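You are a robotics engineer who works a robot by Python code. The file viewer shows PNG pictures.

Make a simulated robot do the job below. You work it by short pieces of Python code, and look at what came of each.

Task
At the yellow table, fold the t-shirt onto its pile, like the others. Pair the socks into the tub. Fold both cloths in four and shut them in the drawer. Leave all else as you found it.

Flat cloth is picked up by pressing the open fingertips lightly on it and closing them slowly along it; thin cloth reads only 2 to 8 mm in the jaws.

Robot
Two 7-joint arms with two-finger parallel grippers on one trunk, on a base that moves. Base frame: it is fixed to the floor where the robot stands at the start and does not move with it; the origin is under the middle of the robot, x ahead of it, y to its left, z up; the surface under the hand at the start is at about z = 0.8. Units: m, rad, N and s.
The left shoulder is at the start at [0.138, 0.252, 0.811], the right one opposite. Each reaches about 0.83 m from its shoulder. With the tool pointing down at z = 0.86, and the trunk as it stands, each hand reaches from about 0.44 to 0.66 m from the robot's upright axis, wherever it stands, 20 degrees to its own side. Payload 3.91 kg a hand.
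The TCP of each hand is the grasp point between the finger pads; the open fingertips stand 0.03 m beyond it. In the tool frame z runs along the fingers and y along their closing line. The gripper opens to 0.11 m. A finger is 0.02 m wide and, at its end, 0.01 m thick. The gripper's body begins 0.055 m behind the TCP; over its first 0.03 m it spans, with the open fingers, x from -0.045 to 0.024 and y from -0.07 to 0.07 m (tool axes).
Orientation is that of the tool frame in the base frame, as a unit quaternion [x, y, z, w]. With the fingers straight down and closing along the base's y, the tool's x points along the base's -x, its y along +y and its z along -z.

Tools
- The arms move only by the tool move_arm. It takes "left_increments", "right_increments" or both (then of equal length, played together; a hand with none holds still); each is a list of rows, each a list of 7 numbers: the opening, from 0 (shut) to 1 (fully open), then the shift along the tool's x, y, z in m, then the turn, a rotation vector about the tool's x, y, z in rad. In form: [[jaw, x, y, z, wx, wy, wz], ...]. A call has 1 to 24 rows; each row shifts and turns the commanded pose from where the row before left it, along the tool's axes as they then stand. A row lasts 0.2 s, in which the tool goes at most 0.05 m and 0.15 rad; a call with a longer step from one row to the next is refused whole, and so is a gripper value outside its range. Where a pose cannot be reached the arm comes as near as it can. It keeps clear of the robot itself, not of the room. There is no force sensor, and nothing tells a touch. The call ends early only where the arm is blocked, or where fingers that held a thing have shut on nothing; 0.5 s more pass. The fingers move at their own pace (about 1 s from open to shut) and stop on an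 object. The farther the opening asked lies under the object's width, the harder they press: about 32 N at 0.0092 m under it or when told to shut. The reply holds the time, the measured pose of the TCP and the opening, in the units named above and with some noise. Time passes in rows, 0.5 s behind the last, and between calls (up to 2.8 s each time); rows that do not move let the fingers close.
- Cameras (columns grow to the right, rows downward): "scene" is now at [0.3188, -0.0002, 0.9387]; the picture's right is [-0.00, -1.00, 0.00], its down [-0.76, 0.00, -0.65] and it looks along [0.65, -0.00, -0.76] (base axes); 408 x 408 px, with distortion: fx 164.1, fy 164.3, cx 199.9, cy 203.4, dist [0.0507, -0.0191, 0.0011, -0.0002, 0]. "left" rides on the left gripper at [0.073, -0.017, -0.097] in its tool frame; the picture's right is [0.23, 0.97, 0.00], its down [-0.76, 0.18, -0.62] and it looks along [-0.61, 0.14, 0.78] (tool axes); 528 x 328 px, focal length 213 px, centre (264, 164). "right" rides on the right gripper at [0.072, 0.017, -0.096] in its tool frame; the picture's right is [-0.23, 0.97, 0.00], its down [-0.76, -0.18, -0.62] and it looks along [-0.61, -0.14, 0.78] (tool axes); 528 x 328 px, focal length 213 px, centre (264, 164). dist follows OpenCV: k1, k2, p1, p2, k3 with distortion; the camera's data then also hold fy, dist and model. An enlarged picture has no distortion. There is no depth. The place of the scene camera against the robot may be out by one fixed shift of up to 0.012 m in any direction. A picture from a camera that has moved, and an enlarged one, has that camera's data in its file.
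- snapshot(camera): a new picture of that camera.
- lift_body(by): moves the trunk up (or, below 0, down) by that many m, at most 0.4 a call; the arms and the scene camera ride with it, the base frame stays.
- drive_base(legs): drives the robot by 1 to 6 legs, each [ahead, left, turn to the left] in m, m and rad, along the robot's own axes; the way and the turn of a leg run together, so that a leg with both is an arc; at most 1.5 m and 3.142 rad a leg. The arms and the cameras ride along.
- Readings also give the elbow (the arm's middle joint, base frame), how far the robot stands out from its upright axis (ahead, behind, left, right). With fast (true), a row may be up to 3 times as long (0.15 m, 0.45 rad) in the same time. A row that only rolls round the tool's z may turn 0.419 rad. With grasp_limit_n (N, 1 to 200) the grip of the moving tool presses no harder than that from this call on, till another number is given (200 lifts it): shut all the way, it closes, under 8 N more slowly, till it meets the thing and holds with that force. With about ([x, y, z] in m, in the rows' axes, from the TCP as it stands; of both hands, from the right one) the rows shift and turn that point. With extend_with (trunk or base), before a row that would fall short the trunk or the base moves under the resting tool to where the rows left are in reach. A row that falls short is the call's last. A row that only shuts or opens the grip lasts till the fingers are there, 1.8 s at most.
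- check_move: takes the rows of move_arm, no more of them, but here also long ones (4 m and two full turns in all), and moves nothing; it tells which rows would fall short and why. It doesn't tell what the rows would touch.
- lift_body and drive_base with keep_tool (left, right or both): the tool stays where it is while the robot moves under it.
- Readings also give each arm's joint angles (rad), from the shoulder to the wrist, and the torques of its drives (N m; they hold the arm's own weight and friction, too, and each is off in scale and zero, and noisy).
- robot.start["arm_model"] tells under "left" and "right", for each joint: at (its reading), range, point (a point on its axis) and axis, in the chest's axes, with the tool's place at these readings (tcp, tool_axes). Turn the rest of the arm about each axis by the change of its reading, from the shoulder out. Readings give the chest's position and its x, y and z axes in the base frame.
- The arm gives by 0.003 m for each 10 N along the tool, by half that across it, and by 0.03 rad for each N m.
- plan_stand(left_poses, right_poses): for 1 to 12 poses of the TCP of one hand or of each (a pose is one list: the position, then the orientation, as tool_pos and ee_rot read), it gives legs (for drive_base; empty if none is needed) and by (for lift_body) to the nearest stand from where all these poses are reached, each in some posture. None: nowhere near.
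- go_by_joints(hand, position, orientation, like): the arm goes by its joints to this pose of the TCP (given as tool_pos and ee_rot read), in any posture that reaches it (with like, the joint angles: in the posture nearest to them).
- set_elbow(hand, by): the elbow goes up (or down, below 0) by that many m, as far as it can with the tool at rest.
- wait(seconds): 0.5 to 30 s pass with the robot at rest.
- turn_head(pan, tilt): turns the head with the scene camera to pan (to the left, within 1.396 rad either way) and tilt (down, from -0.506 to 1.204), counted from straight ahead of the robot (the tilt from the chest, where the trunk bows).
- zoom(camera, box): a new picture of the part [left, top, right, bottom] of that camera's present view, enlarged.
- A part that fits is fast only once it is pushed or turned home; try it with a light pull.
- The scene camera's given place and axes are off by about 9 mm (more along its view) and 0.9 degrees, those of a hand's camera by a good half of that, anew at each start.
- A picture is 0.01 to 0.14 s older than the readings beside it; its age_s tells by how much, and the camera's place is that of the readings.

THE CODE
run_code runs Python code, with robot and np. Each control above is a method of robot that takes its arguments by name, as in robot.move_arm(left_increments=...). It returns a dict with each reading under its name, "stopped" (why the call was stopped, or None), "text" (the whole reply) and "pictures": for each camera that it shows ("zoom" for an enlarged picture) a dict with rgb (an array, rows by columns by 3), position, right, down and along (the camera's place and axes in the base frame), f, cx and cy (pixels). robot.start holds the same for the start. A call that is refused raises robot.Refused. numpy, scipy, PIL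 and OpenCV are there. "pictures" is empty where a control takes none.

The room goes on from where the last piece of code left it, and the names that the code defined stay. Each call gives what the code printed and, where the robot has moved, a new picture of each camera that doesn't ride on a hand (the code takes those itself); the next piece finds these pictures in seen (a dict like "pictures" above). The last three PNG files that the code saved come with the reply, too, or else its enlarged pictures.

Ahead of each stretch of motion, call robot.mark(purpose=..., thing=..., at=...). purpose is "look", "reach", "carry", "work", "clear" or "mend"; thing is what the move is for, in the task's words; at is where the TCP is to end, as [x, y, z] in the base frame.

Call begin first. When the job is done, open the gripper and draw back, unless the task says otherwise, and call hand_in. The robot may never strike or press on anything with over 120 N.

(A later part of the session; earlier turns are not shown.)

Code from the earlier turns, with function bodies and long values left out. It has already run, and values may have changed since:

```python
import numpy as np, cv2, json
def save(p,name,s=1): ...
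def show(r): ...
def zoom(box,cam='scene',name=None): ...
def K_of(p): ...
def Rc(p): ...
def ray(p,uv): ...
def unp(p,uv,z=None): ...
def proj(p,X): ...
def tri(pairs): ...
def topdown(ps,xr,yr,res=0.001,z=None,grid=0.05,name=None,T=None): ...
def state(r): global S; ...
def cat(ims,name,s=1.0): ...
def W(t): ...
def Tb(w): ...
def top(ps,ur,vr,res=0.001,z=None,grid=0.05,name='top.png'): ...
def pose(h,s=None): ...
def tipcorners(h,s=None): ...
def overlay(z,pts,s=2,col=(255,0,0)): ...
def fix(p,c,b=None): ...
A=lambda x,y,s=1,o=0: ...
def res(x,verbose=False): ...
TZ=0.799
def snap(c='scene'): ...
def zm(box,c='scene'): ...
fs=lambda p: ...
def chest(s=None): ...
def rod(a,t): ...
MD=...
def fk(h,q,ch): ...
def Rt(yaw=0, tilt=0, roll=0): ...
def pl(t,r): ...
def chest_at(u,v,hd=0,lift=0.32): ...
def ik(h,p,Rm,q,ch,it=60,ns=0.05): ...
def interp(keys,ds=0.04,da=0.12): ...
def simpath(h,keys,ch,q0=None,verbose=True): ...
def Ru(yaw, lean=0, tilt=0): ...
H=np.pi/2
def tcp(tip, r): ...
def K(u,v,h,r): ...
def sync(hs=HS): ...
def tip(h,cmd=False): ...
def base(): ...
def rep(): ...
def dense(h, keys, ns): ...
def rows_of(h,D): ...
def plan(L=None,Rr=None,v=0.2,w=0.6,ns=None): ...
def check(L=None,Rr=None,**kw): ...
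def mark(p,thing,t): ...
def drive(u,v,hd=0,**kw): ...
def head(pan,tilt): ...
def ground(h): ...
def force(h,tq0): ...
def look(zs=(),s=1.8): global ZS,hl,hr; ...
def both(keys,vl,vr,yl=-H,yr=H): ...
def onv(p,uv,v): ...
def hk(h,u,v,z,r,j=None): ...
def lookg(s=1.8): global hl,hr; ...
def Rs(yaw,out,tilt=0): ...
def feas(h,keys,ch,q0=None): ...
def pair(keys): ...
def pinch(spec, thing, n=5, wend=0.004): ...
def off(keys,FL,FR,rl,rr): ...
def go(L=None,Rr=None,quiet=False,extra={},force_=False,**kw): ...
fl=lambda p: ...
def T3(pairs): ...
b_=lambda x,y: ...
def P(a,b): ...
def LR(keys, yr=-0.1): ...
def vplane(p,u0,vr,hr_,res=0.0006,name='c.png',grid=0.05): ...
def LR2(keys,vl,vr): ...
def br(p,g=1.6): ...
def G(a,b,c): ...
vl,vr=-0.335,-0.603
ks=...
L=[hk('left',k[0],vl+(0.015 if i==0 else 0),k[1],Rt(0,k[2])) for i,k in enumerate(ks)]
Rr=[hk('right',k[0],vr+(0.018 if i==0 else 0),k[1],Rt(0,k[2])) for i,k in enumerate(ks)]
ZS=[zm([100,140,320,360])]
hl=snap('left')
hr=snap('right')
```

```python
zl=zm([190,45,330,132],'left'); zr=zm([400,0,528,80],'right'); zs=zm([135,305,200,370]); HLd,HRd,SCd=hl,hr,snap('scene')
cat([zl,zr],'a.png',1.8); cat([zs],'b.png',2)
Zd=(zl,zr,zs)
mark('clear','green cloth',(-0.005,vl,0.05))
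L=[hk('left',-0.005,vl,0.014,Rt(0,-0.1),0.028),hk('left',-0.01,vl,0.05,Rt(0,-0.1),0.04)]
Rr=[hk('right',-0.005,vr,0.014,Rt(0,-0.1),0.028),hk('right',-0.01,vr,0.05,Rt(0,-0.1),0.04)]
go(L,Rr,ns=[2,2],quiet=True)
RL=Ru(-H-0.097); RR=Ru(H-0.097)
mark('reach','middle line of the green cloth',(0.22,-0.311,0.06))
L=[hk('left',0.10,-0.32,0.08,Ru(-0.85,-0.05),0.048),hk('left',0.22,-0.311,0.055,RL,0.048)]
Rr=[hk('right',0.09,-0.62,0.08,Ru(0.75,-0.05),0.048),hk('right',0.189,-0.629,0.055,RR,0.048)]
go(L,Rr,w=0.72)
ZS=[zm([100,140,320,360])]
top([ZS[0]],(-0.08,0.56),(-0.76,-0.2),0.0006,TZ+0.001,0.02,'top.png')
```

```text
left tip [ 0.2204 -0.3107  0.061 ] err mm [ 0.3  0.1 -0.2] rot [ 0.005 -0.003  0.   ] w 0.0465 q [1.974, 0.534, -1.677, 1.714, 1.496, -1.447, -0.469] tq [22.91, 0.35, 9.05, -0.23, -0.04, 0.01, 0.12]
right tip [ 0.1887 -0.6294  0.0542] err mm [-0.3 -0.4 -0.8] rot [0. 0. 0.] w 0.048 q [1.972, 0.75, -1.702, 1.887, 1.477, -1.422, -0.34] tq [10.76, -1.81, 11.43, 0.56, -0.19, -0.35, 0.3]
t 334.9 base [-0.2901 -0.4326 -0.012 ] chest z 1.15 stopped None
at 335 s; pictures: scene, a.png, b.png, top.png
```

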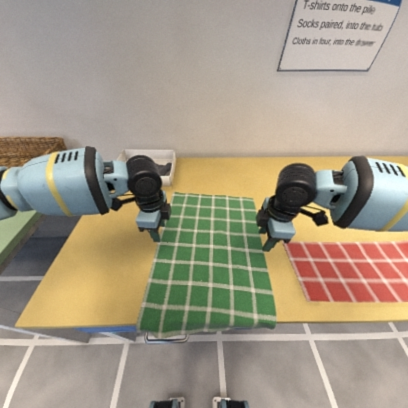

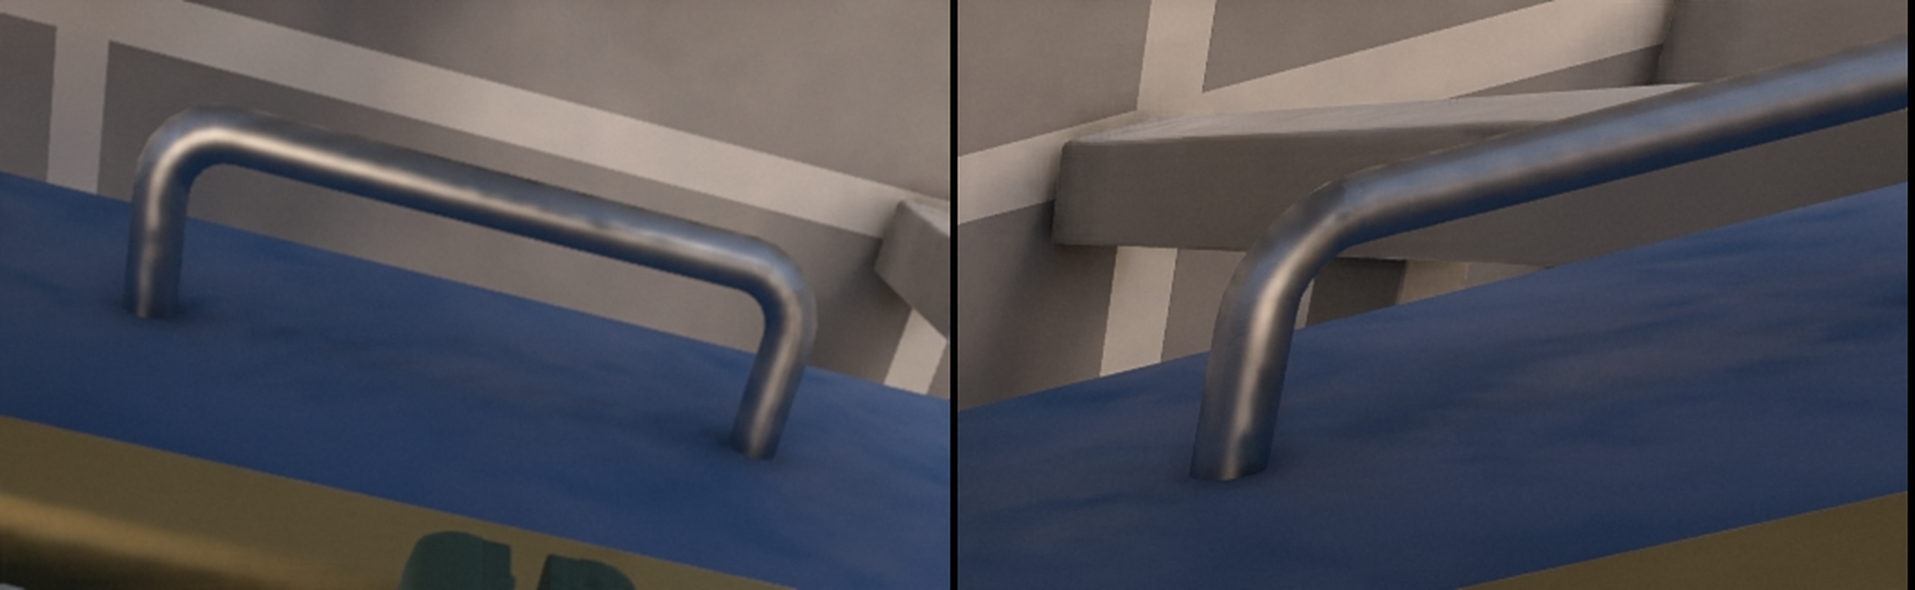

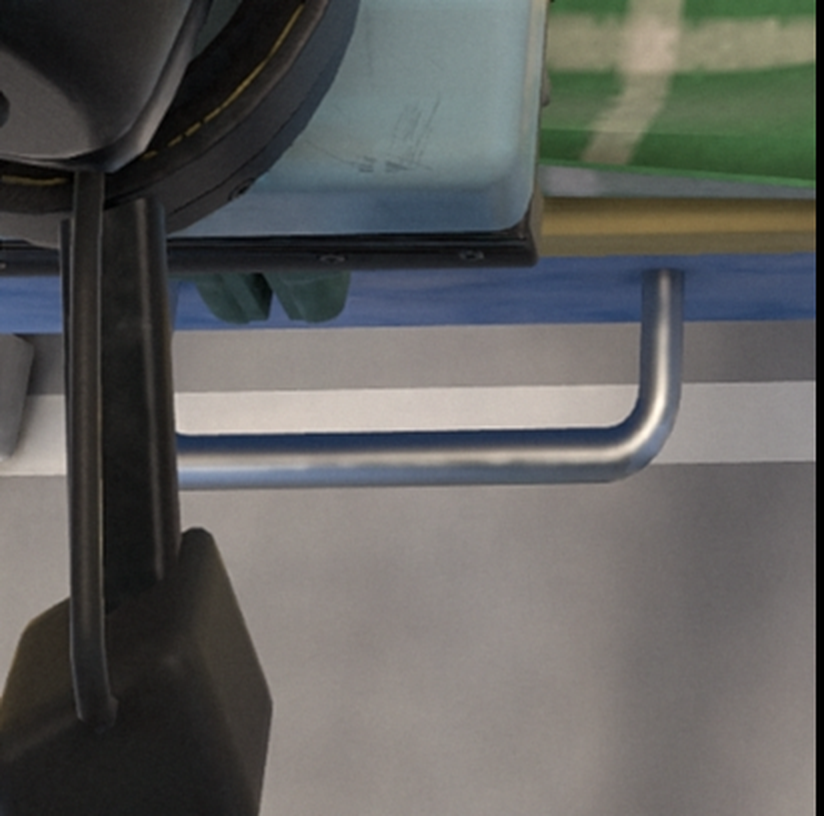

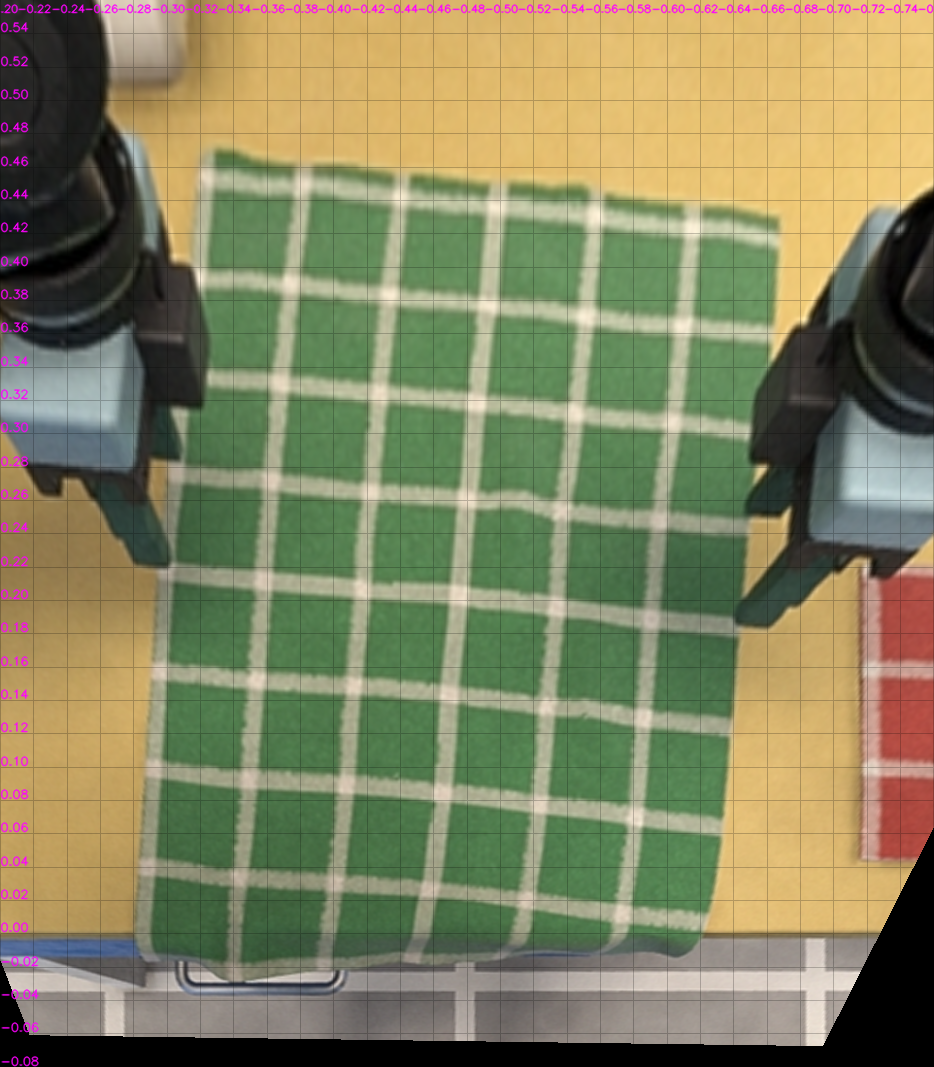

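```python
zl,zr,zs=Zd
def G(a,b,c): return T3([(zl,np.array(a)/1.8),(zr,np.array([b[0]-957.6,b[1]])/1.8),(zs,np.array(c)/2)])
pb=G((152,308),(1230,470),(663,272)); pc=G((180,143),(1305,238),(648,442))
z=pb[2]+TZ
print('left base',Tb(unp(zl,np.array([753,450])/1.8,z)),'bar',Tb(unp(zl,np.array([480,192])/1.8,z)),Tb(unp(zs,np.array([400,458])/2,z)),'dia',Tb(unp(zs,np.array([400,431])/2,z))-Tb(unp(zs,np.array([400,485])/2,z)))
print('drawer lower right corner',end=' '); 
print([Tb(unp(HRd,np.array([1433-957.6,159])/1.8,zz)).round(3) for zz in (0.62,0.64,0.66)])
print([Tb(unp(HLd,np.array([141,78])/1.8,zz)).round(3) for zz in (0.62,0.64,0.66)])
T3([(HRd,np.array([1433-957.6,159])/1.8),(HLd,np.array([141,78])/1.8)])
mark('reach','middle line of the green cloth',(0.22,-0.311,0.0))
go([hk('left',0.22,-0.311,0.02,RL,0.048)],[hk('right',0.189,-0.629,0.02,RR,0.048)],v=0.12,quiet=True)
ok=pinch({'left':(0.22,-0.311,-0.003,RL,0),'right':(0.189,-0.629,-0.003,RR,0)},'middle line of the green cloth')
print(ok,S['left_width'],S['right_width'])
```

```text
[ 0.0096 -0.399  -0.1233] [array([ 0.2, -1.3]), array([-0.6,  3.1]), array([-0.3,  0.9])]
[-0.0219 -0.3968 -0.1196] [array([ 0.3, -5.7]), array([-0.8,  6.2]), array([-0.5, -0.6])]
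left base [ 0.0103 -0.28    0.6757] bar [-0.0239 -0.3437  0.6757] [-0.0239 -0.3403  0.6757] dia [0.0096 0.0012 0.    ]
drawer lower right corner [array([ 0.003, -0.608,  0.62 ]), array([-0.001, -0.606,  0.64 ]), array([-0.006, -0.605,  0.66 ])]
[array([ 0.005, -0.591,  0.62 ]), array([ 0.001, -0.577,  0.64 ]), array([-0.004, -0.563,  0.66 ])]
[ 0.0101 -0.6096 -0.2051] [array([0.1, 0.5]), array([ 0. , -0.5])]
press {'left': np.float64(0.0024), 'right': np.float64(0.0022)}
left tip [ 0.2207 -0.3112  0.0056] err mm [ 0.5 -0.1  2.4] rot [-0.002 -0.007 -0.003] w 0.0027 q [1.874, 0.517, -1.71, 1.667, 1.407, -1.365, -0.483] tq [18.43, -0.15, 6.3, 0.54, 0.2, -0.01, 0.03]
right tip [ 0.1892 -0.6289 -0.0008] err mm [0.2 0.1 2.2] rot [0.    0.003 0.005] w 0.0024 q [1.885, 0.724, -1.758, 1.831, 1.389, -1.33, -0.349] tq [9.48, -2.34, 8.56, 0.3, -0.29, -0.25, 0.29]
t 344.5 base [-0.2901 -0.4326 -0.012 ] chest z 1.1503 stopped None
True 0.0027 0.0024
at 345 s; pictures: scene
```

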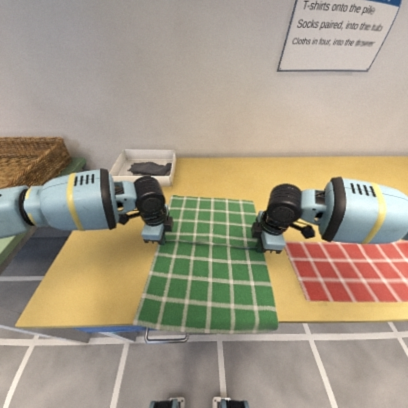

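```python
vl,vr=-0.343,-0.663
L=[hk('left',0.213,-0.313,0.06,RL),hk('left',0.14,-0.328,0.19,Ru(-H-0.05,0.1)),hk('left',0.04,vl,0.275,Ru(-H,0.05))]
Rr=[hk('right',0.186,-0.6315,0.06,RR),hk('right',0.127,-0.6475,0.19,Ru(H-0.05,0.1)),hk('right',0.04,vr,0.275,Ru(H,0.05))]
L2,R2=LR2([(-0.01,0.25,-0.1),(-0.008,0.18,-0.2),(0.08,0.09,-0.3),(0.17,0.035,-0.4),(0.25,0.012,-0.45)],vl,vr)
check(L+L2,Rr+R2)
mark('work','fold the green cloth in half',L[-1]); go(L,Rr,v=[0.12,0.18,0.18])
ZS=[zm([70,130,330,390])]; cat(ZS,'c2.png',2.4)
hl=snap('left'); hr=snap('right'); cat([hl,hr],'c1.png',1.8)
```

```text
check 24 rows: every row is in reach
left tip [ 0.0399 -0.3431  0.2809] err mm [-0.2 -0.3 -0.3] rot [ 0.004 -0.003 -0.   ] w 0.0024 q [2.386, 0.525, -1.356, 2.22, 2.004, -1.698, 0.19] tq [15.86, -0.1, 7.23, -4.24, 0.04, -0.04, 0.02]
right tip [ 0.0391 -0.664   0.2742] err mm [-0.9 -1.  -0.8] rot [ 0.002  0.    -0.   ] w 0.0024 q [2.431, 1.025, -1.414, 2.368, 2.03, -1.747, -0.182] tq [6.93, -6.22, 8.68, -5.27, -0.04, -0.49, 0.24]
t 347.4 base [-0.2901 -0.4326 -0.012 ] chest z 1.1492 stopped None
at 348 s; pictures: scene, c2.png, c1.png
```

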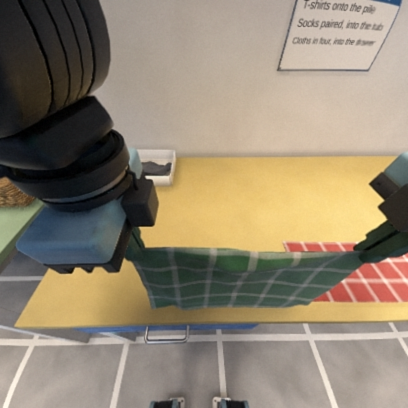

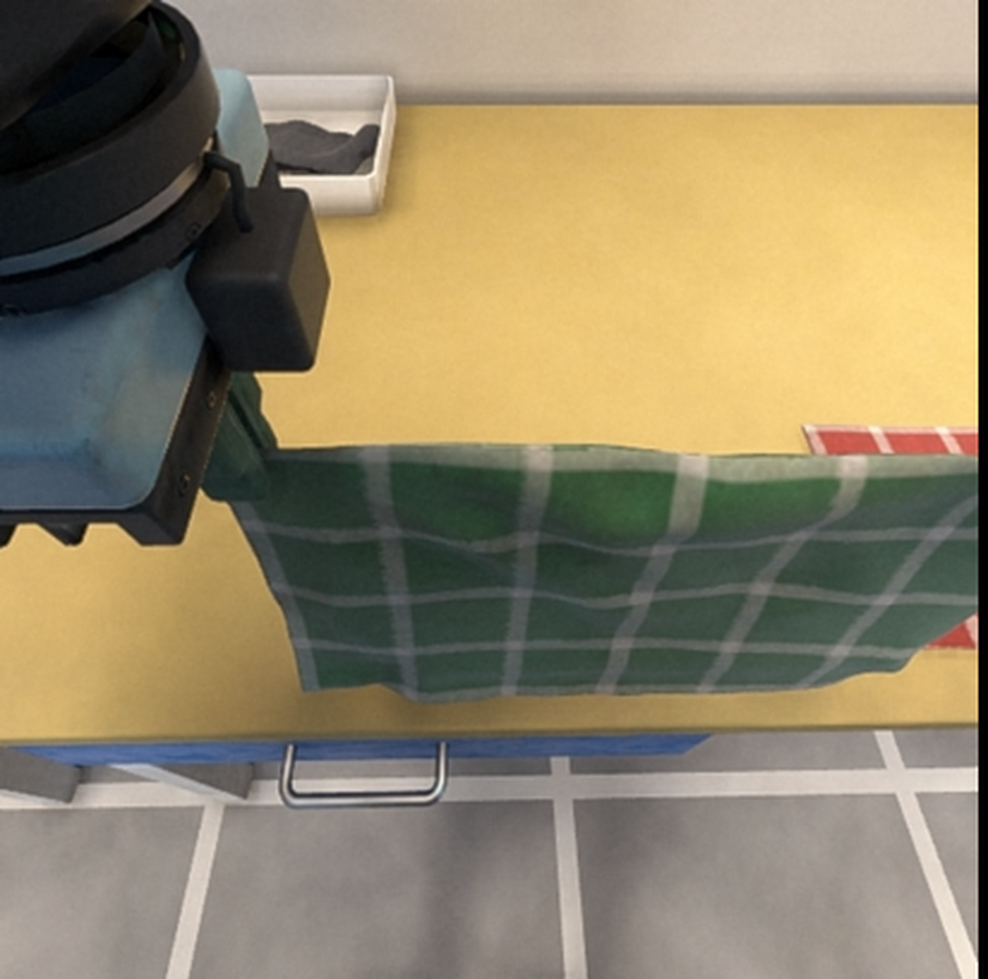

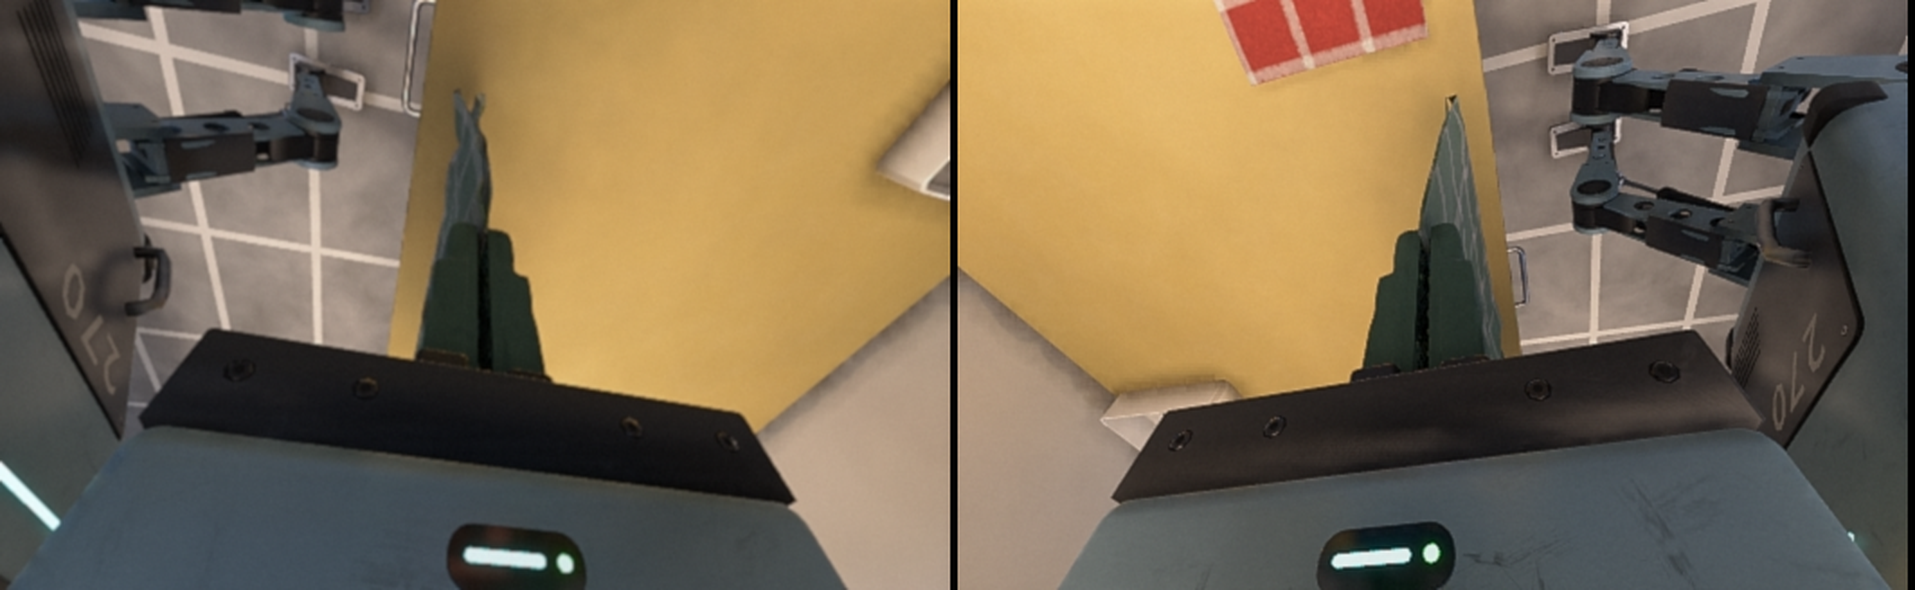

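```python
mark('work','lay down the halved green cloth',L2[-1])
go(L2,R2,v=[0.15,0.16,0.16,0.15,0.12])
ZS=[zm([130,170,310,350])]
top([ZS[0]],(-0.06,0.36),(-0.78,-0.26),0.0005,TZ+0.001,0.02,'top.png')
hl=snap('left'); hr=snap('right'); cat([hl,hr],'c1.png',1.8)
```

```text
left tip [ 0.2506 -0.343   0.018 ] err mm [ 0.5  0.1 -0.2] rot [-0.001 -0.001  0.003] w 0.0024 q [1.85, 0.161, -1.66, 0.887, 1.81, -1.7, -0.829] tq [27.03, -0.12, 6.23, -0.34, 0.18, -0.28, 0.11]
right tip [ 0.2502 -0.6634  0.0107] err mm [ 0.1 -0.5 -1.2] rot [ 0.003 -0.003  0.003] w 0.0024 q [1.873, 0.442, -1.724, 1.023, 1.806, -1.684, -1.009] tq [13.87, -1.26, 9.18, -0.46, 0.01, -0.7, 0.3]
t 352.4 base [-0.2901 -0.4326 -0.012 ] chest z 1.1505 stopped None
at 353 s; pictures: scene, top.png, c1.png
```

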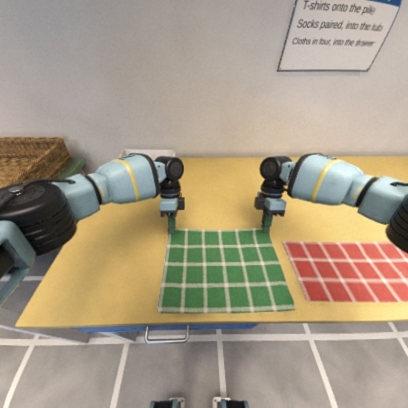

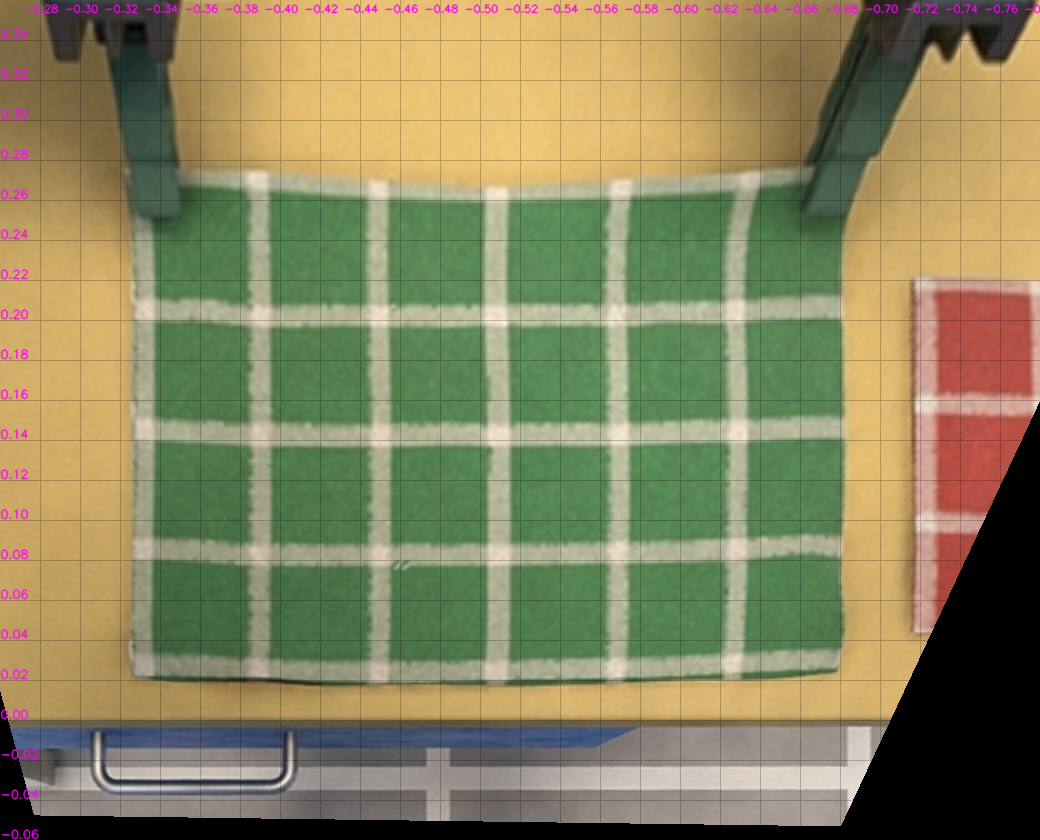

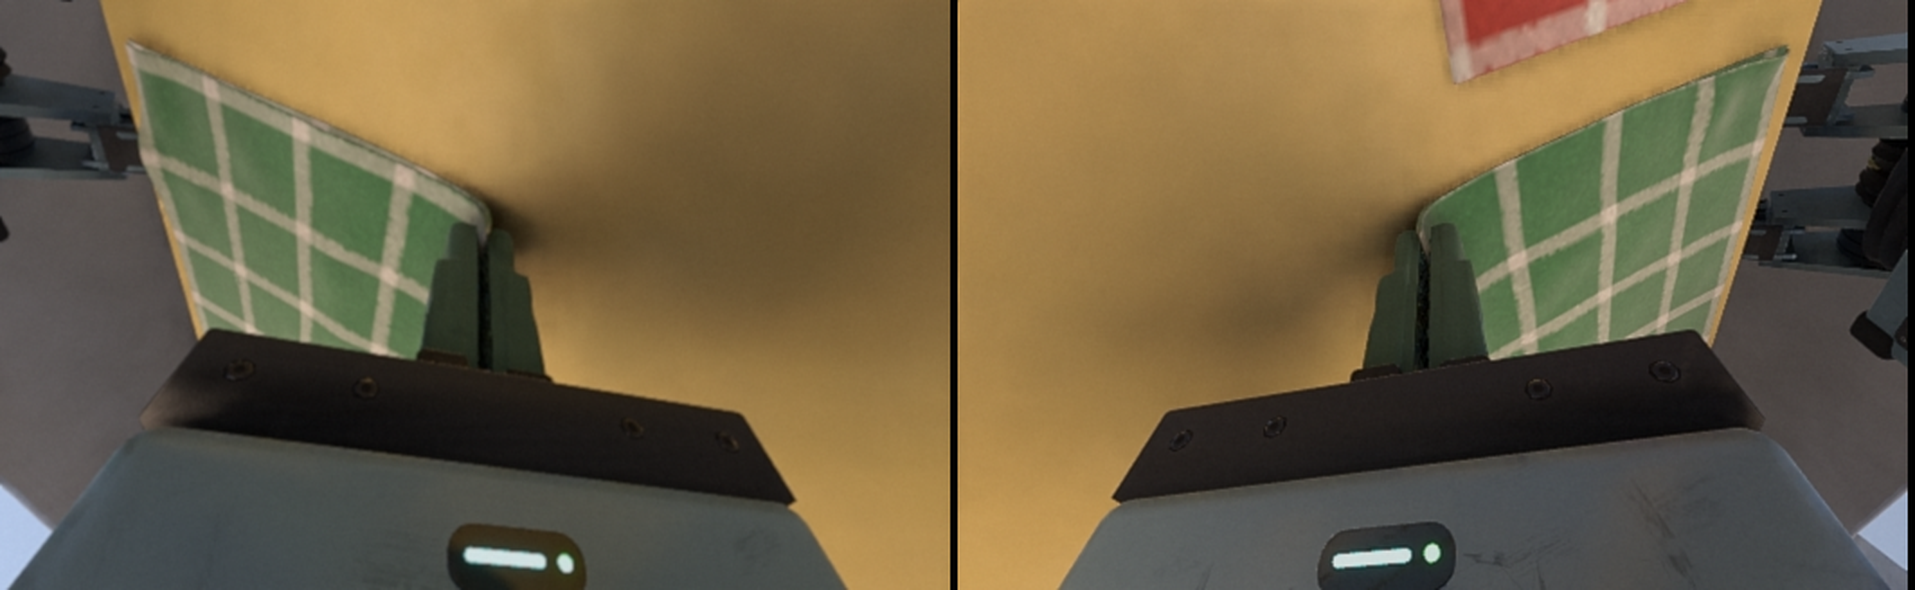

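```python
L,Rr=LR2([(0.25,0.013,-0.45,0.022),(0.273,0.04,-0.42,0.028),(0.24,0.11,-0.15,0.035)],vl,vr)
L.append(hk('left',0.13,-0.24,0.17,Ru(-H-0.2,0.2),0.032)); Rr.append(hk('right',0.16,-0.68,0.18,Ru(H,0.1),0.045))
mark('clear','green cloth',L[-1])
go(L,Rr,ns=[2,2,None,None])
ZS=[zm([130,170,310,350])]
top([ZS[0]],(-0.06,0.36),(-0.78,-0.26),0.0005,TZ+0.001,0.02,'top.png')
print(MD['left']['rng'],MD['right']['rng'])
ch=chest_at(-0.33,-0.86,0.7)
Rh=Ru(-H,0.82); hz=0.676-TZ
print('handle'); q=simpath('left',[K(-0.07,-0.36,0.08,Ru(-H,0.5)),K(-0.06,-0.339,hz+0.04,Rh),K(-0.013,-0.339,hz-0.01,Rh),K(-0.2,-0.339,hz-0.01,Rh),K(-0.36,-0.339,hz-0.01,Rh)],ch)
```

```text
left tip [ 0.1301 -0.2399  0.1757] err mm [-0.1  0.  -0.5] rot [ 0.002 -0.007 -0.   ] w 0.0324 q [2.222, 0.894, -1.606, 2.302, 1.531, -1.546, -0.351] tq [15.87, -1.32, 7.63, -2.19, -0.06, -0.12, -0.03]
right tip [ 0.1588 -0.6802  0.1789] err mm [-1.3 -0.3 -1.2] rot [ 0.003 -0.005 -0.   ] w 0.0444 q [2.22, 0.979, -1.614, 2.115, 1.627, -1.566, -0.447] tq [9.02, -4.15, 10.77, -2.49, -0.15, -0.44, 0.23]
t 355.6 base [-0.2902 -0.4326 -0.012 ] chest z 1.1499 stopped None
[[-1.1519  2.9671]
 [-0.4014  2.5656]
 [-2.5656  2.5656]
 [ 0.0349  2.5133]
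 [-2.8623  2.8623]
 [-2.0071  2.0071]
 [-3.002   3.002 ]] [[-1.1519  2.9671]
 [-0.4014  2.5656]
 [-2.5656  2.5656]
 [ 0.0349  2.5133]
 [-2.8623  2.8623]
 [-2.0071  2.0071]
 [-3.002   3.002 ]]
handle
l [-0.08 -0.36  0.91] err 0.000 0.00 (max 0.000 0.00) q [ 1.87  1.05 -1.58  2.05  1.25 -1.   -1.2 ] elb [-0.48 -0.29  1.11]
l [-0.08 -0.34  0.74] err 0.000 0.00 (max 0.000 0.00) q [ 1.35  1.01 -1.53  1.76  0.71 -0.34 -1.11] elb [-0.49 -0.32  1.01]
l [-0.03 -0.34  0.69] err 0.000 0.00 (max 0.000 0.00) q [ 1.33  0.81 -1.55  1.51  0.74 -0.27 -1.16] elb [-0.44 -0.33  0.98]
l [-0.22 -0.34  0.69] err 0.000 0.00 (max 0.000 0.00) q [ 0.9   1.25 -1.3   1.83  0.49 -0.09 -1.08] elb [-0.59 -0.35  1.02]
l [-0.38 -0.34  0.69] err 0.000 0.00 (max 0.000 0.00) q [-0.24  1.48 -0.44  1.83  0.7   0.29 -1.4 ] elb [-0.66 -0.38  1.09]
at 356 s; pictures: scene, top.png
```

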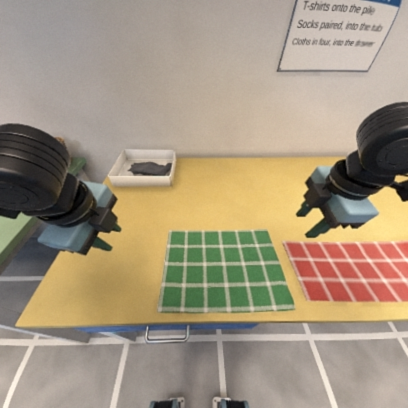

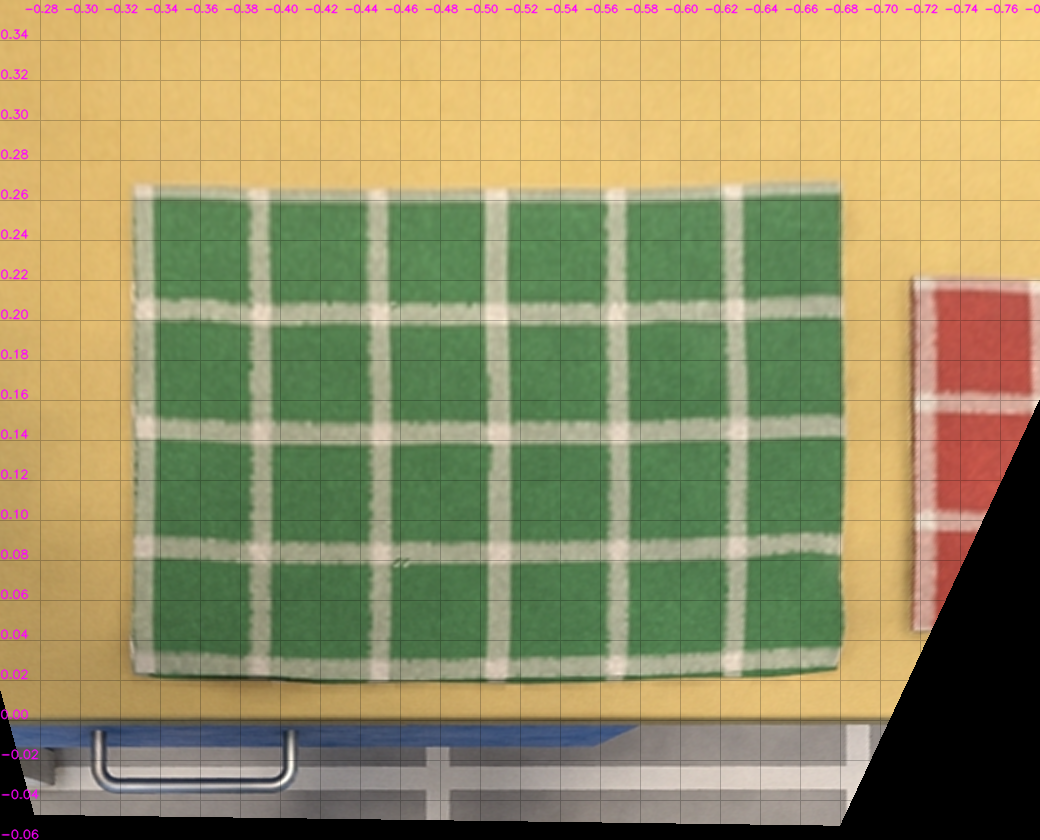

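```python
from scipy.spatial.distance import cdist
def links(h,q,ch):
    t,M,P,_=fk(h,q,ch); pts=[P[3],P[5],t-0.06*M[:,2]]
    return np.concatenate([np.linspace(pts[0],pts[1],12),np.linspace(pts[1],pts[2],8)])
def sim2(Lk,Rk,ch,q0=None):
    ql,qr=(None,None) if q0 is None else q0
    ql=simpath('left',Lk,ch,ql); qr=simpath('right',Rk,ch,qr)
    print('  link gap',cdist(links('left',ql,ch),links('right',qr,ch)).min().round(3)); return ql,qr
def rel(St,hd,p):
    d=np.array(p)-St; return np.array([d@[np.cos(hd),np.sin(hd)],d@[-np.sin(hd),np.cos(hd)]]).round(2)
St=np.array([-0.32,-0.85])
for hd in (0.7,0.8):
    print('heading',hd); ch=chest_at(*St,hd); Rh=Ru(-H,0.75)
    q=simpath('left',[K(-0.07,-0.36,0.08,Ru(-H,0.5)),K(-0.013,-0.339,hz-0.01,Rh),K(-0.2,-0.339,hz-0.01,Rh),K(-0.34,-0.339,hz-0.01,Rh)],ch)
    print(rel(St,hd,(0.034,-0.503)),rel(St,hd,(0.252,-0.503)))
    qq=sim2([K(0.034,-0.503,0.1,Rt(0)),K(0.034,-0.503,0,Rt(0))],[K(0.252,-0.503,0.1,Rt(np.pi,0)),K(0.252,-0.503,0,Rt(np.pi,0))],ch)
print('drop'); hd=1.2; ch=chest_at(*St,hd)
print(rel(St,hd,(-0.1,-0.23)),rel(St,hd,(-0.1,-0.45)),rel(St,hd,(-0.25,-0.45)))
sim2([K(-0.15,-0.23,0.1,Ru(-H)),K(-0.26,-0.23,0.0,Ru(-H)),K(-0.1,-0.23,-0.17,Ru(-H))],[K(-0.15,-0.45,0.1,Ru(H)),K(-0.26,-0.45,0.0,Ru(H)),K(-0.1,-0.45,-0.17,Ru(H))],ch,qq)
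print('red'); hd=-0.3; ch=chest_at(*St,hd)
print(rel(St,hd,(0.056,-0.963)),rel(St,hd,(0.205,-0.963)))
qq=sim2([K(0.205,-0.963,0.1,Rt(-np.pi+1e-3)),K(0.205,-0.963,0,Rt(-np.pi+1e-3))],[K(0.056,-0.963,0.1,Rt(0)),K(0.056,-0.963,0,Rt(0))],ch)
```

```text
heading 0.7
l [-0.08 -0.36  0.91] err 0.000 0.00 (max 0.000 0.00) q [ 1.87  1.07 -1.59  2.11  1.23 -1.01 -1.16] elb [-0.47 -0.29  1.11]
l [-0.03 -0.34  0.69] err 0.000 0.00 (max 0.000 0.00) q [ 1.35  0.82 -1.56  1.57  0.75 -0.37 -1.15] elb [-0.43 -0.32  0.98]
l [-0.22 -0.34  0.69] err 0.000 0.00 (max 0.000 0.00) q [ 0.97  1.27 -1.38  1.89  0.48 -0.18 -1.05] elb [-0.58 -0.34  1.03]
l [-0.36 -0.34  0.69] err 0.000 0.00 (max 0.000 0.00) q [-0.4   1.42 -0.19  1.91  0.27  0.11 -1.  ] elb [-0.66 -0.38  1.08]
[0.49 0.04] [ 0.66 -0.1 ]
l [ 0.03 -0.5   0.93] err 0.000 0.00 (max 0.000 0.00) q [ 2.05  0.32 -1.65  1.64  1.58 -1.5   0.62] elb [-0.23 -0.35  1.14]
l [ 0.03 -0.5   0.83] err 0.000 0.00 (max 0.000 0.00) q [ 1.89  0.29 -1.73  1.57  1.42 -1.37  0.61] elb [-0.23 -0.36  1.08]
r [ 0.25 -0.5   0.93] err 0.000 0.00 (max 0.000 0.00) q [ 2.02  0.13 -1.6   0.77  1.58 -1.53 -1.79] elb [ 0.15 -0.8   1.13]
r [ 0.25 -0.5   0.83] err 0.000 0.00 (max 0.000 0.00) q [ 1.85  0.07 -1.6   0.64  1.49 -1.39 -1.86] elb [ 0.14 -0.78  1.07]
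  link gap 0.203
heading 0.8
l [-0.08 -0.36  0.91] err 0.000 0.00 (max 0.000 0.00) q [ 1.88  0.91 -1.58  2.01  1.25 -1.02 -1.21] elb [-0.48 -0.3   1.1 ]
l [-0.03 -0.34  0.69] err 0.000 0.00 (max 0.000 0.00) q [ 1.39  0.68 -1.58  1.47  0.91 -0.38 -1.34] elb [-0.44 -0.34  0.97]
l [-0.22 -0.34  0.69] err 0.000 0.00 (max 0.000 0.00) q [ 1.16  1.16 -1.53  1.83  0.78 -0.22 -1.34] elb [-0.59 -0.35  1.02]
l [-0.36 -0.34  0.69] err 0.000 0.00 (max 0.000 0.00) q [ 1.23  1.45 -1.82  1.88  0.71  0.11 -1.35] elb [-0.66 -0.37  1.08]
[ 0.5  -0.01] [ 0.65 -0.17]
l [ 0.03 -0.5   0.93] err 0.000 0.00 (max 0.000 0.00) q [ 2.05  0.17 -1.65  1.52  1.59 -1.5   0.54] elb [-0.24 -0.37  1.14]
l [ 0.03 -0.5   0.83] err 0.000 0.00 (max 0.000 0.00) q [ 1.88  0.15 -1.73  1.45  1.44 -1.37  0.52] elb [-0.24 -0.38  1.08]
r [ 0.25 -0.5   0.93] err 0.000 0.00 (max 0.000 0.00) q [ 2.02  0.34 -1.61  1.01  1.59 -1.52 -1.67] elb [ 0.19 -0.81  1.13]
r [ 0.25 -0.5   0.83] err 0.000 0.00 (max 0.000 0.00) q [ 1.86  0.3  -1.62  0.91  1.5  -1.38 -1.72] elb [ 0.18 -0.8   1.08]
  link gap 0.212
drop
[0.66 0.02] [ 0.45 -0.06] [0.4  0.08]
l [-0.15 -0.23  0.93] err 0.000 0.00 (max 0.000 0.00) q [ 2.    0.11 -1.57  0.88  1.55 -1.55 -2.  ] elb [-0.42 -0.39  1.13]
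l [-0.26 -0.23  0.83] err 0.000 0.00 (max 0.000 0.00) q [ 1.84  0.45 -1.62  1.25  1.44 -1.39 -1.95] elb [-0.53 -0.37  1.08]
l [-0.1  -0.23  0.66] err 0.059 0.01 (max 0.059 0.01) q [ 1.56 -0.32 -1.57  0.03  1.39 -1.11 -2.37] elb [-0.31 -0.49  1.  ]
r [-0.15 -0.45  0.93] err 0.000 0.00 (max 0.000 0.00) q [ 2.01  0.29 -1.6   1.82  1.54 -1.54  1.16] elb [ 0.12 -0.6   1.13]
r [-0.26 -0.45  0.83] err 0.000 0.00 (max 0.000 0.00) q [ 1.85 -0.02 -1.73  1.6   1.38 -1.42  1.28] elb [ 0.02 -0.56  1.07]
r [-0.1  -0.45  0.66] err 0.000 0.00 (max 0.000 0.00) q [ 1.56  0.29 -1.81  1.44  1.13 -1.17  0.93] elb [ 0.11 -0.64  0.98]
  link gap 0.151
red
[0.39 0.  ] [0.53 0.05]
l [ 0.2  -0.96  0.93] err 0.000 0.00 (max 0.000 0.00) q [ 2.04  0.29 -1.64  1.48  1.58 -1.51 -1.66] elb [ 0.15 -0.66  1.14]
l [ 0.2  -0.96  0.83] err 0.000 0.00 (max 0.000 0.00) q [ 1.88  0.27 -1.7   1.41  1.45 -1.37 -1.68] elb [ 0.14 -0.67  1.08]
r [ 0.06 -0.96  0.93] err 0.000 0.00 (max 0.000 0.00) q [ 2.08  0.25 -1.67  1.92  1.58 -1.47  1.37] elb [-0.03 -1.26  1.15]
r [ 0.06 -0.96  0.83] err 0.000 0.00 (max 0.000 0.00) q [ 1.9   0.22 -1.8   1.85  1.37 -1.36  1.37] elb [-0.03 -1.25  1.09]
  link gap 0.146
at 356 s; pictures: none, as the robot has not moved
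```

```python
St=np.array([-0.31,-0.84]); hd=0.72; ch=chest_at(*St,hd)
for tl in (0.0,0.3):
    Rh=Ru(-H,0.75,tl)
    q=simpath('left',[K(-0.07,-0.36,0.08,Ru(-H,0.5)),K(-0.013,-0.339,hz-0.01,Rh),K(-0.2,-0.339,hz-0.01,Rh),K(-0.28,-0.339,hz-0.01,Rh),K(-0.36,-0.339,hz-0.01,Rh)],ch)
robot.mark(purpose='reach',thing='drawer',at=[float(a) for a in W([-0.12,-0.42,TZ+0.2])])
drive(St[0],St[1],hd)
rep()
ZS=[zm([0,150,220,370])]; cat(ZS,'c2.png',2.4)
hl=snap('left'); hr=snap('right'); cat([hl,hr],'c1.png',1.8)
```

```text
l [-0.08 -0.36  0.91] err 0.000 0.00 (max 0.000 0.00) q [ 1.87  1.06 -1.59  2.14  1.21 -1.01 -1.14] elb [-0.47 -0.28  1.11]
l [-0.03 -0.34  0.69] err 0.000 0.00 (max 0.000 0.00) q [ 1.34  0.82 -1.56  1.6   0.7  -0.39 -1.12] elb [-0.43 -0.31  0.98]
l [-0.22 -0.34  0.69] err 0.000 0.00 (max 0.000 0.00) q [ 0.95  1.27 -1.38  1.91  0.43 -0.19 -1.01] elb [-0.58 -0.33  1.03]
l [-0.3  -0.34  0.69] err 0.000 0.00 (max 0.000 0.00) q [ 0.41  1.41 -0.94  1.94  0.16 -0.03 -0.84] elb [-0.63 -0.36  1.06]
l [-0.38 -0.34  0.69] err 0.000 0.00 (max 0.000 0.00) q [-0.63  1.39  0.02  1.91  0.16  0.15 -0.94] elb [-0.67 -0.39  1.09]
l [-0.08 -0.36  0.91] err 0.000 0.00 (max 0.000 0.00) q [ 1.87  1.06 -1.59  2.14  1.21 -1.01 -1.14] elb [-0.47 -0.28  1.11]
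l [-0.03 -0.33  0.69] err 0.000 0.00 (max 0.000 0.00) q [ 1.29  0.78 -1.4   1.36  1.89 -0.51 -2.34] elb [-0.42 -0.32  0.97]
l [-0.22 -0.33  0.69] err 0.000 0.00 (max 0.000 0.00) q [ 0.77  1.19 -1.03  1.69  2.05 -0.5  -2.67] elb [-0.58 -0.34  1.  ]
l [-0.3  -0.33  0.69] err 0.000 0.00 (max 0.000 0.00) q [ 0.34  1.31 -0.69  1.73  2.28 -0.53 -2.98] elb [-0.63 -0.36  1.03]
l [-0.38 -0.33  0.69] err 0.000 0.00 (max 0.000 0.00) q [-0.27  1.04  0.14  1.7   2.   -0.87 -2.97] elb [-0.69 -0.45  1.  ]
base [-0.3078 -0.8386  0.728 ] None
left tip [-0.1295 -0.4151  0.1762] err mm [0. 0. 0.] rot [0. 0. 0.] w 0.0324 q [2.222, 0.888, -1.606, 2.299, 1.536, -1.55, -0.351] tq [16.29, -1.22, 7.85, -2.36, -0.13, -0.02, 0.07]
right tip [ 0.1884 -0.7201  0.1789] err mm [0. 0. 0.] rot [0. 0. 0.] w 0.0444 q [2.22, 0.976, -1.614, 2.11, 1.628, -1.567, -0.449] tq [9.13, -3.88, 11.11, -1.87, -0.22, -0.22, 0.25]
t 359.8 base [-0.3078 -0.8386  0.728 ] chest z 1.1498 stopped None
at 360 s; pictures: scene, c2.png, c1.png
```

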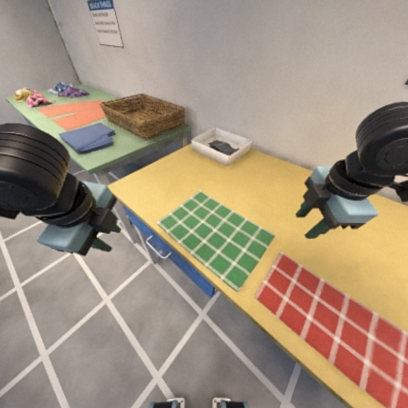

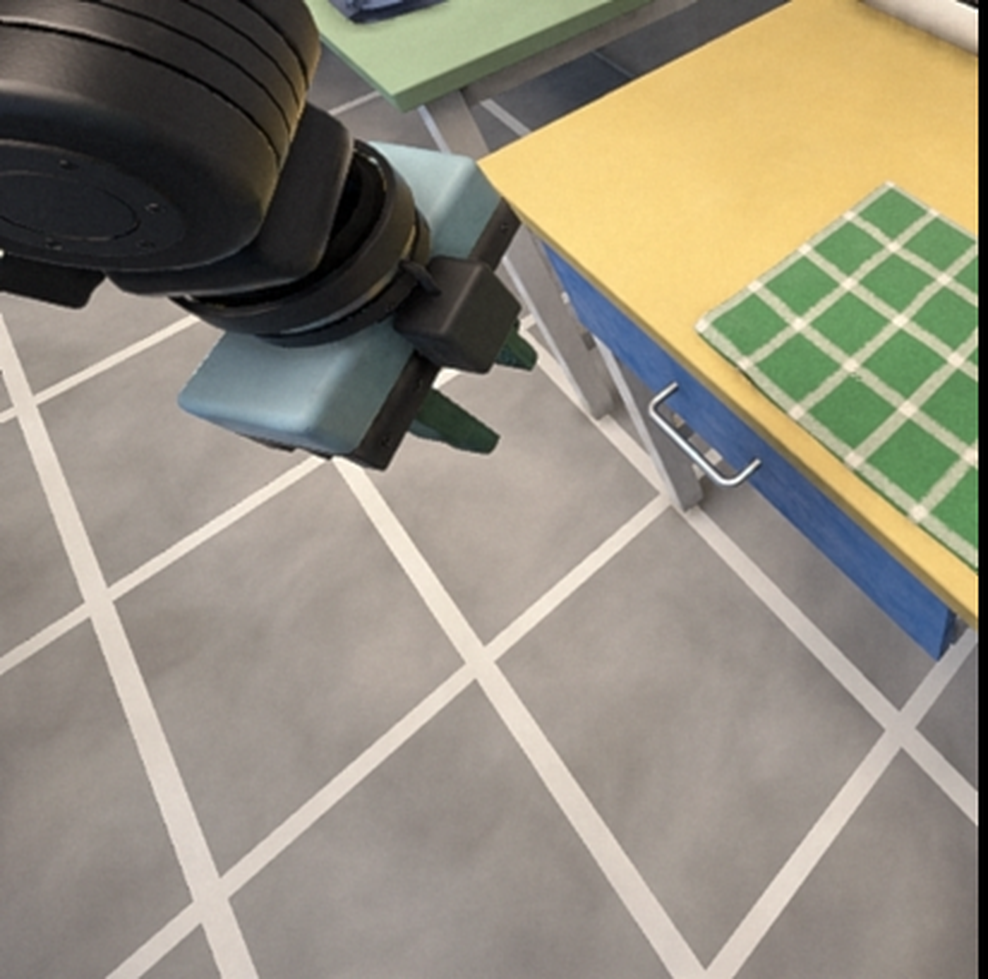

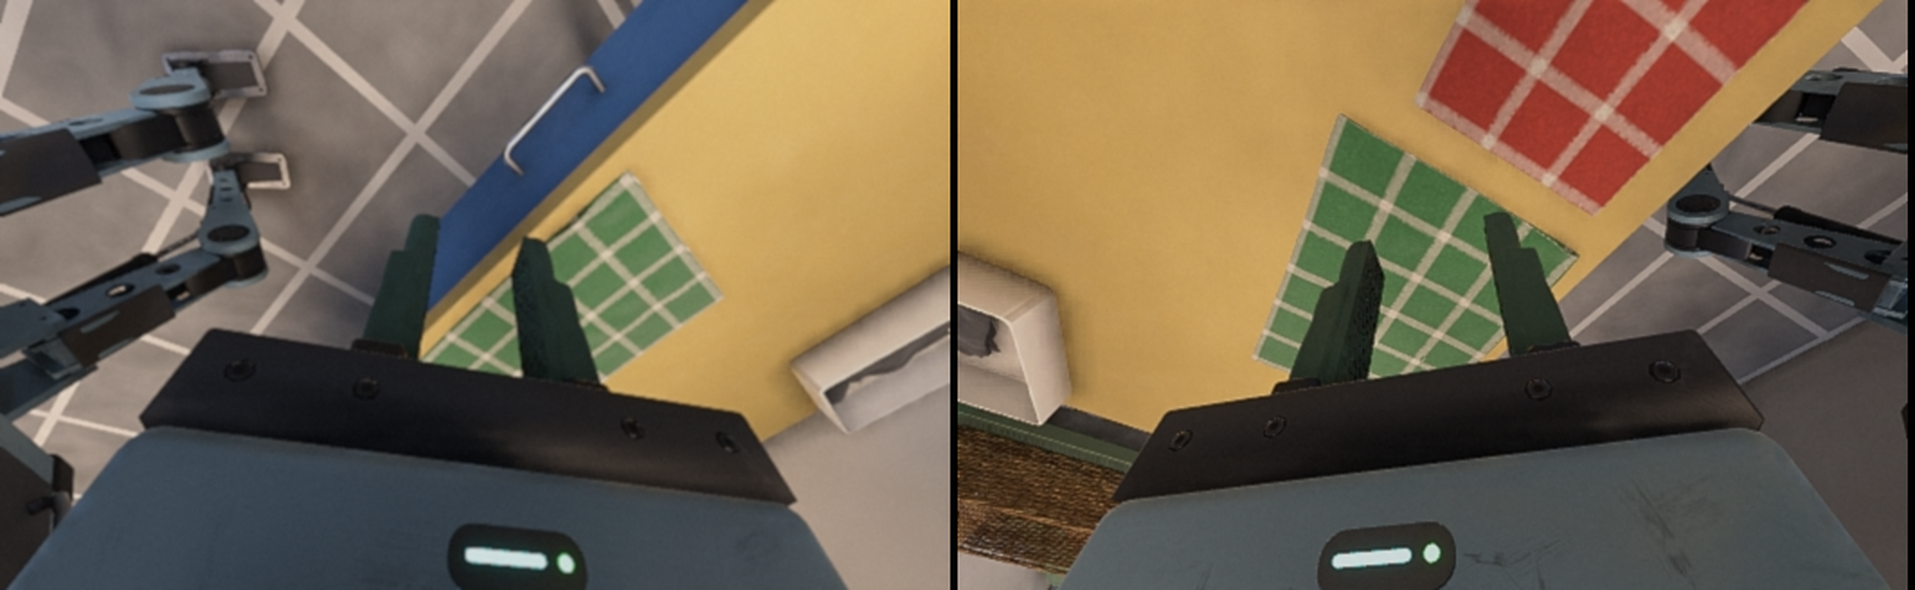

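```python
a=T3([(hl,np.array([603,89])/1.8),(ZS[0],np.array([676,387])/2.4)]); b=T3([(hl,np.array([521,171])/1.8),(ZS[0],np.array([758,464])/2.4)])
HB=np.array([-0.024,-0.339,0.676-TZ]); ln=0.76; Rh=Ru(-H,ln); ax=np.array([np.sin(ln),0,-np.cos(ln)])
def hp(d,du=0): 
    p=HB+ax*d+[du,0,0]; return p
L=[hk('left',-0.125,-0.375,0.05,Ru(-H+0.2,0.5),0.032),hk('left',*hp(-0.045),Rh,0.032)]
Lp=[hk('left',*hp(0.016),Rh),hk('left',*hp(0.016,-0.18),Rh),hk('left',*hp(0.016,-0.35),Rh)]
check(L+Lp)
mark('reach','drawer handle',Lp[0])
go(L,v=[0.2,0.16])
hl=snap('left'); ZS=[zm([110,200,200,290])]; cat([hl],'c1.png',2.2); cat(ZS,'c2.png',2.2)
```

```text
[ 0.0123 -0.2742 -0.1293] [array([-2.1, -0.6]), array([ 0.4, -1.8])]
[ 0.0118 -0.3949 -0.1323] [array([-1.3, -0.5]), array([ 0.4, -1.4])]
check 22 rows: every row is in reach
left tip [-0.055  -0.3393 -0.0841] err mm [-0.  -0.2  0.1] rot [-0.001  0.001 -0.002] w 0.0324 q [1.508, 0.974, -1.749, 1.822, 0.578, -0.382, -0.895] tq [14.96, 2.89, 7.72, 1.66, -0.12, 0.35, 0.07]
right tip [ 0.1884 -0.7199  0.1791] err mm [-0.1  0.2  0.2] rot [-0.001 -0.002 -0.   ] w 0.0444 q [2.217, 0.976, -1.616, 2.11, 1.627, -1.566, -0.449] tq [8.75, -4.54, 10.71, -2.41, -0.23, -0.3, 0.25]
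t 362.4 base [-0.3078 -0.8387  0.728 ] chest z 1.151 stopped None
at 362 s; pictures: scene, c1.png, c2.png
```

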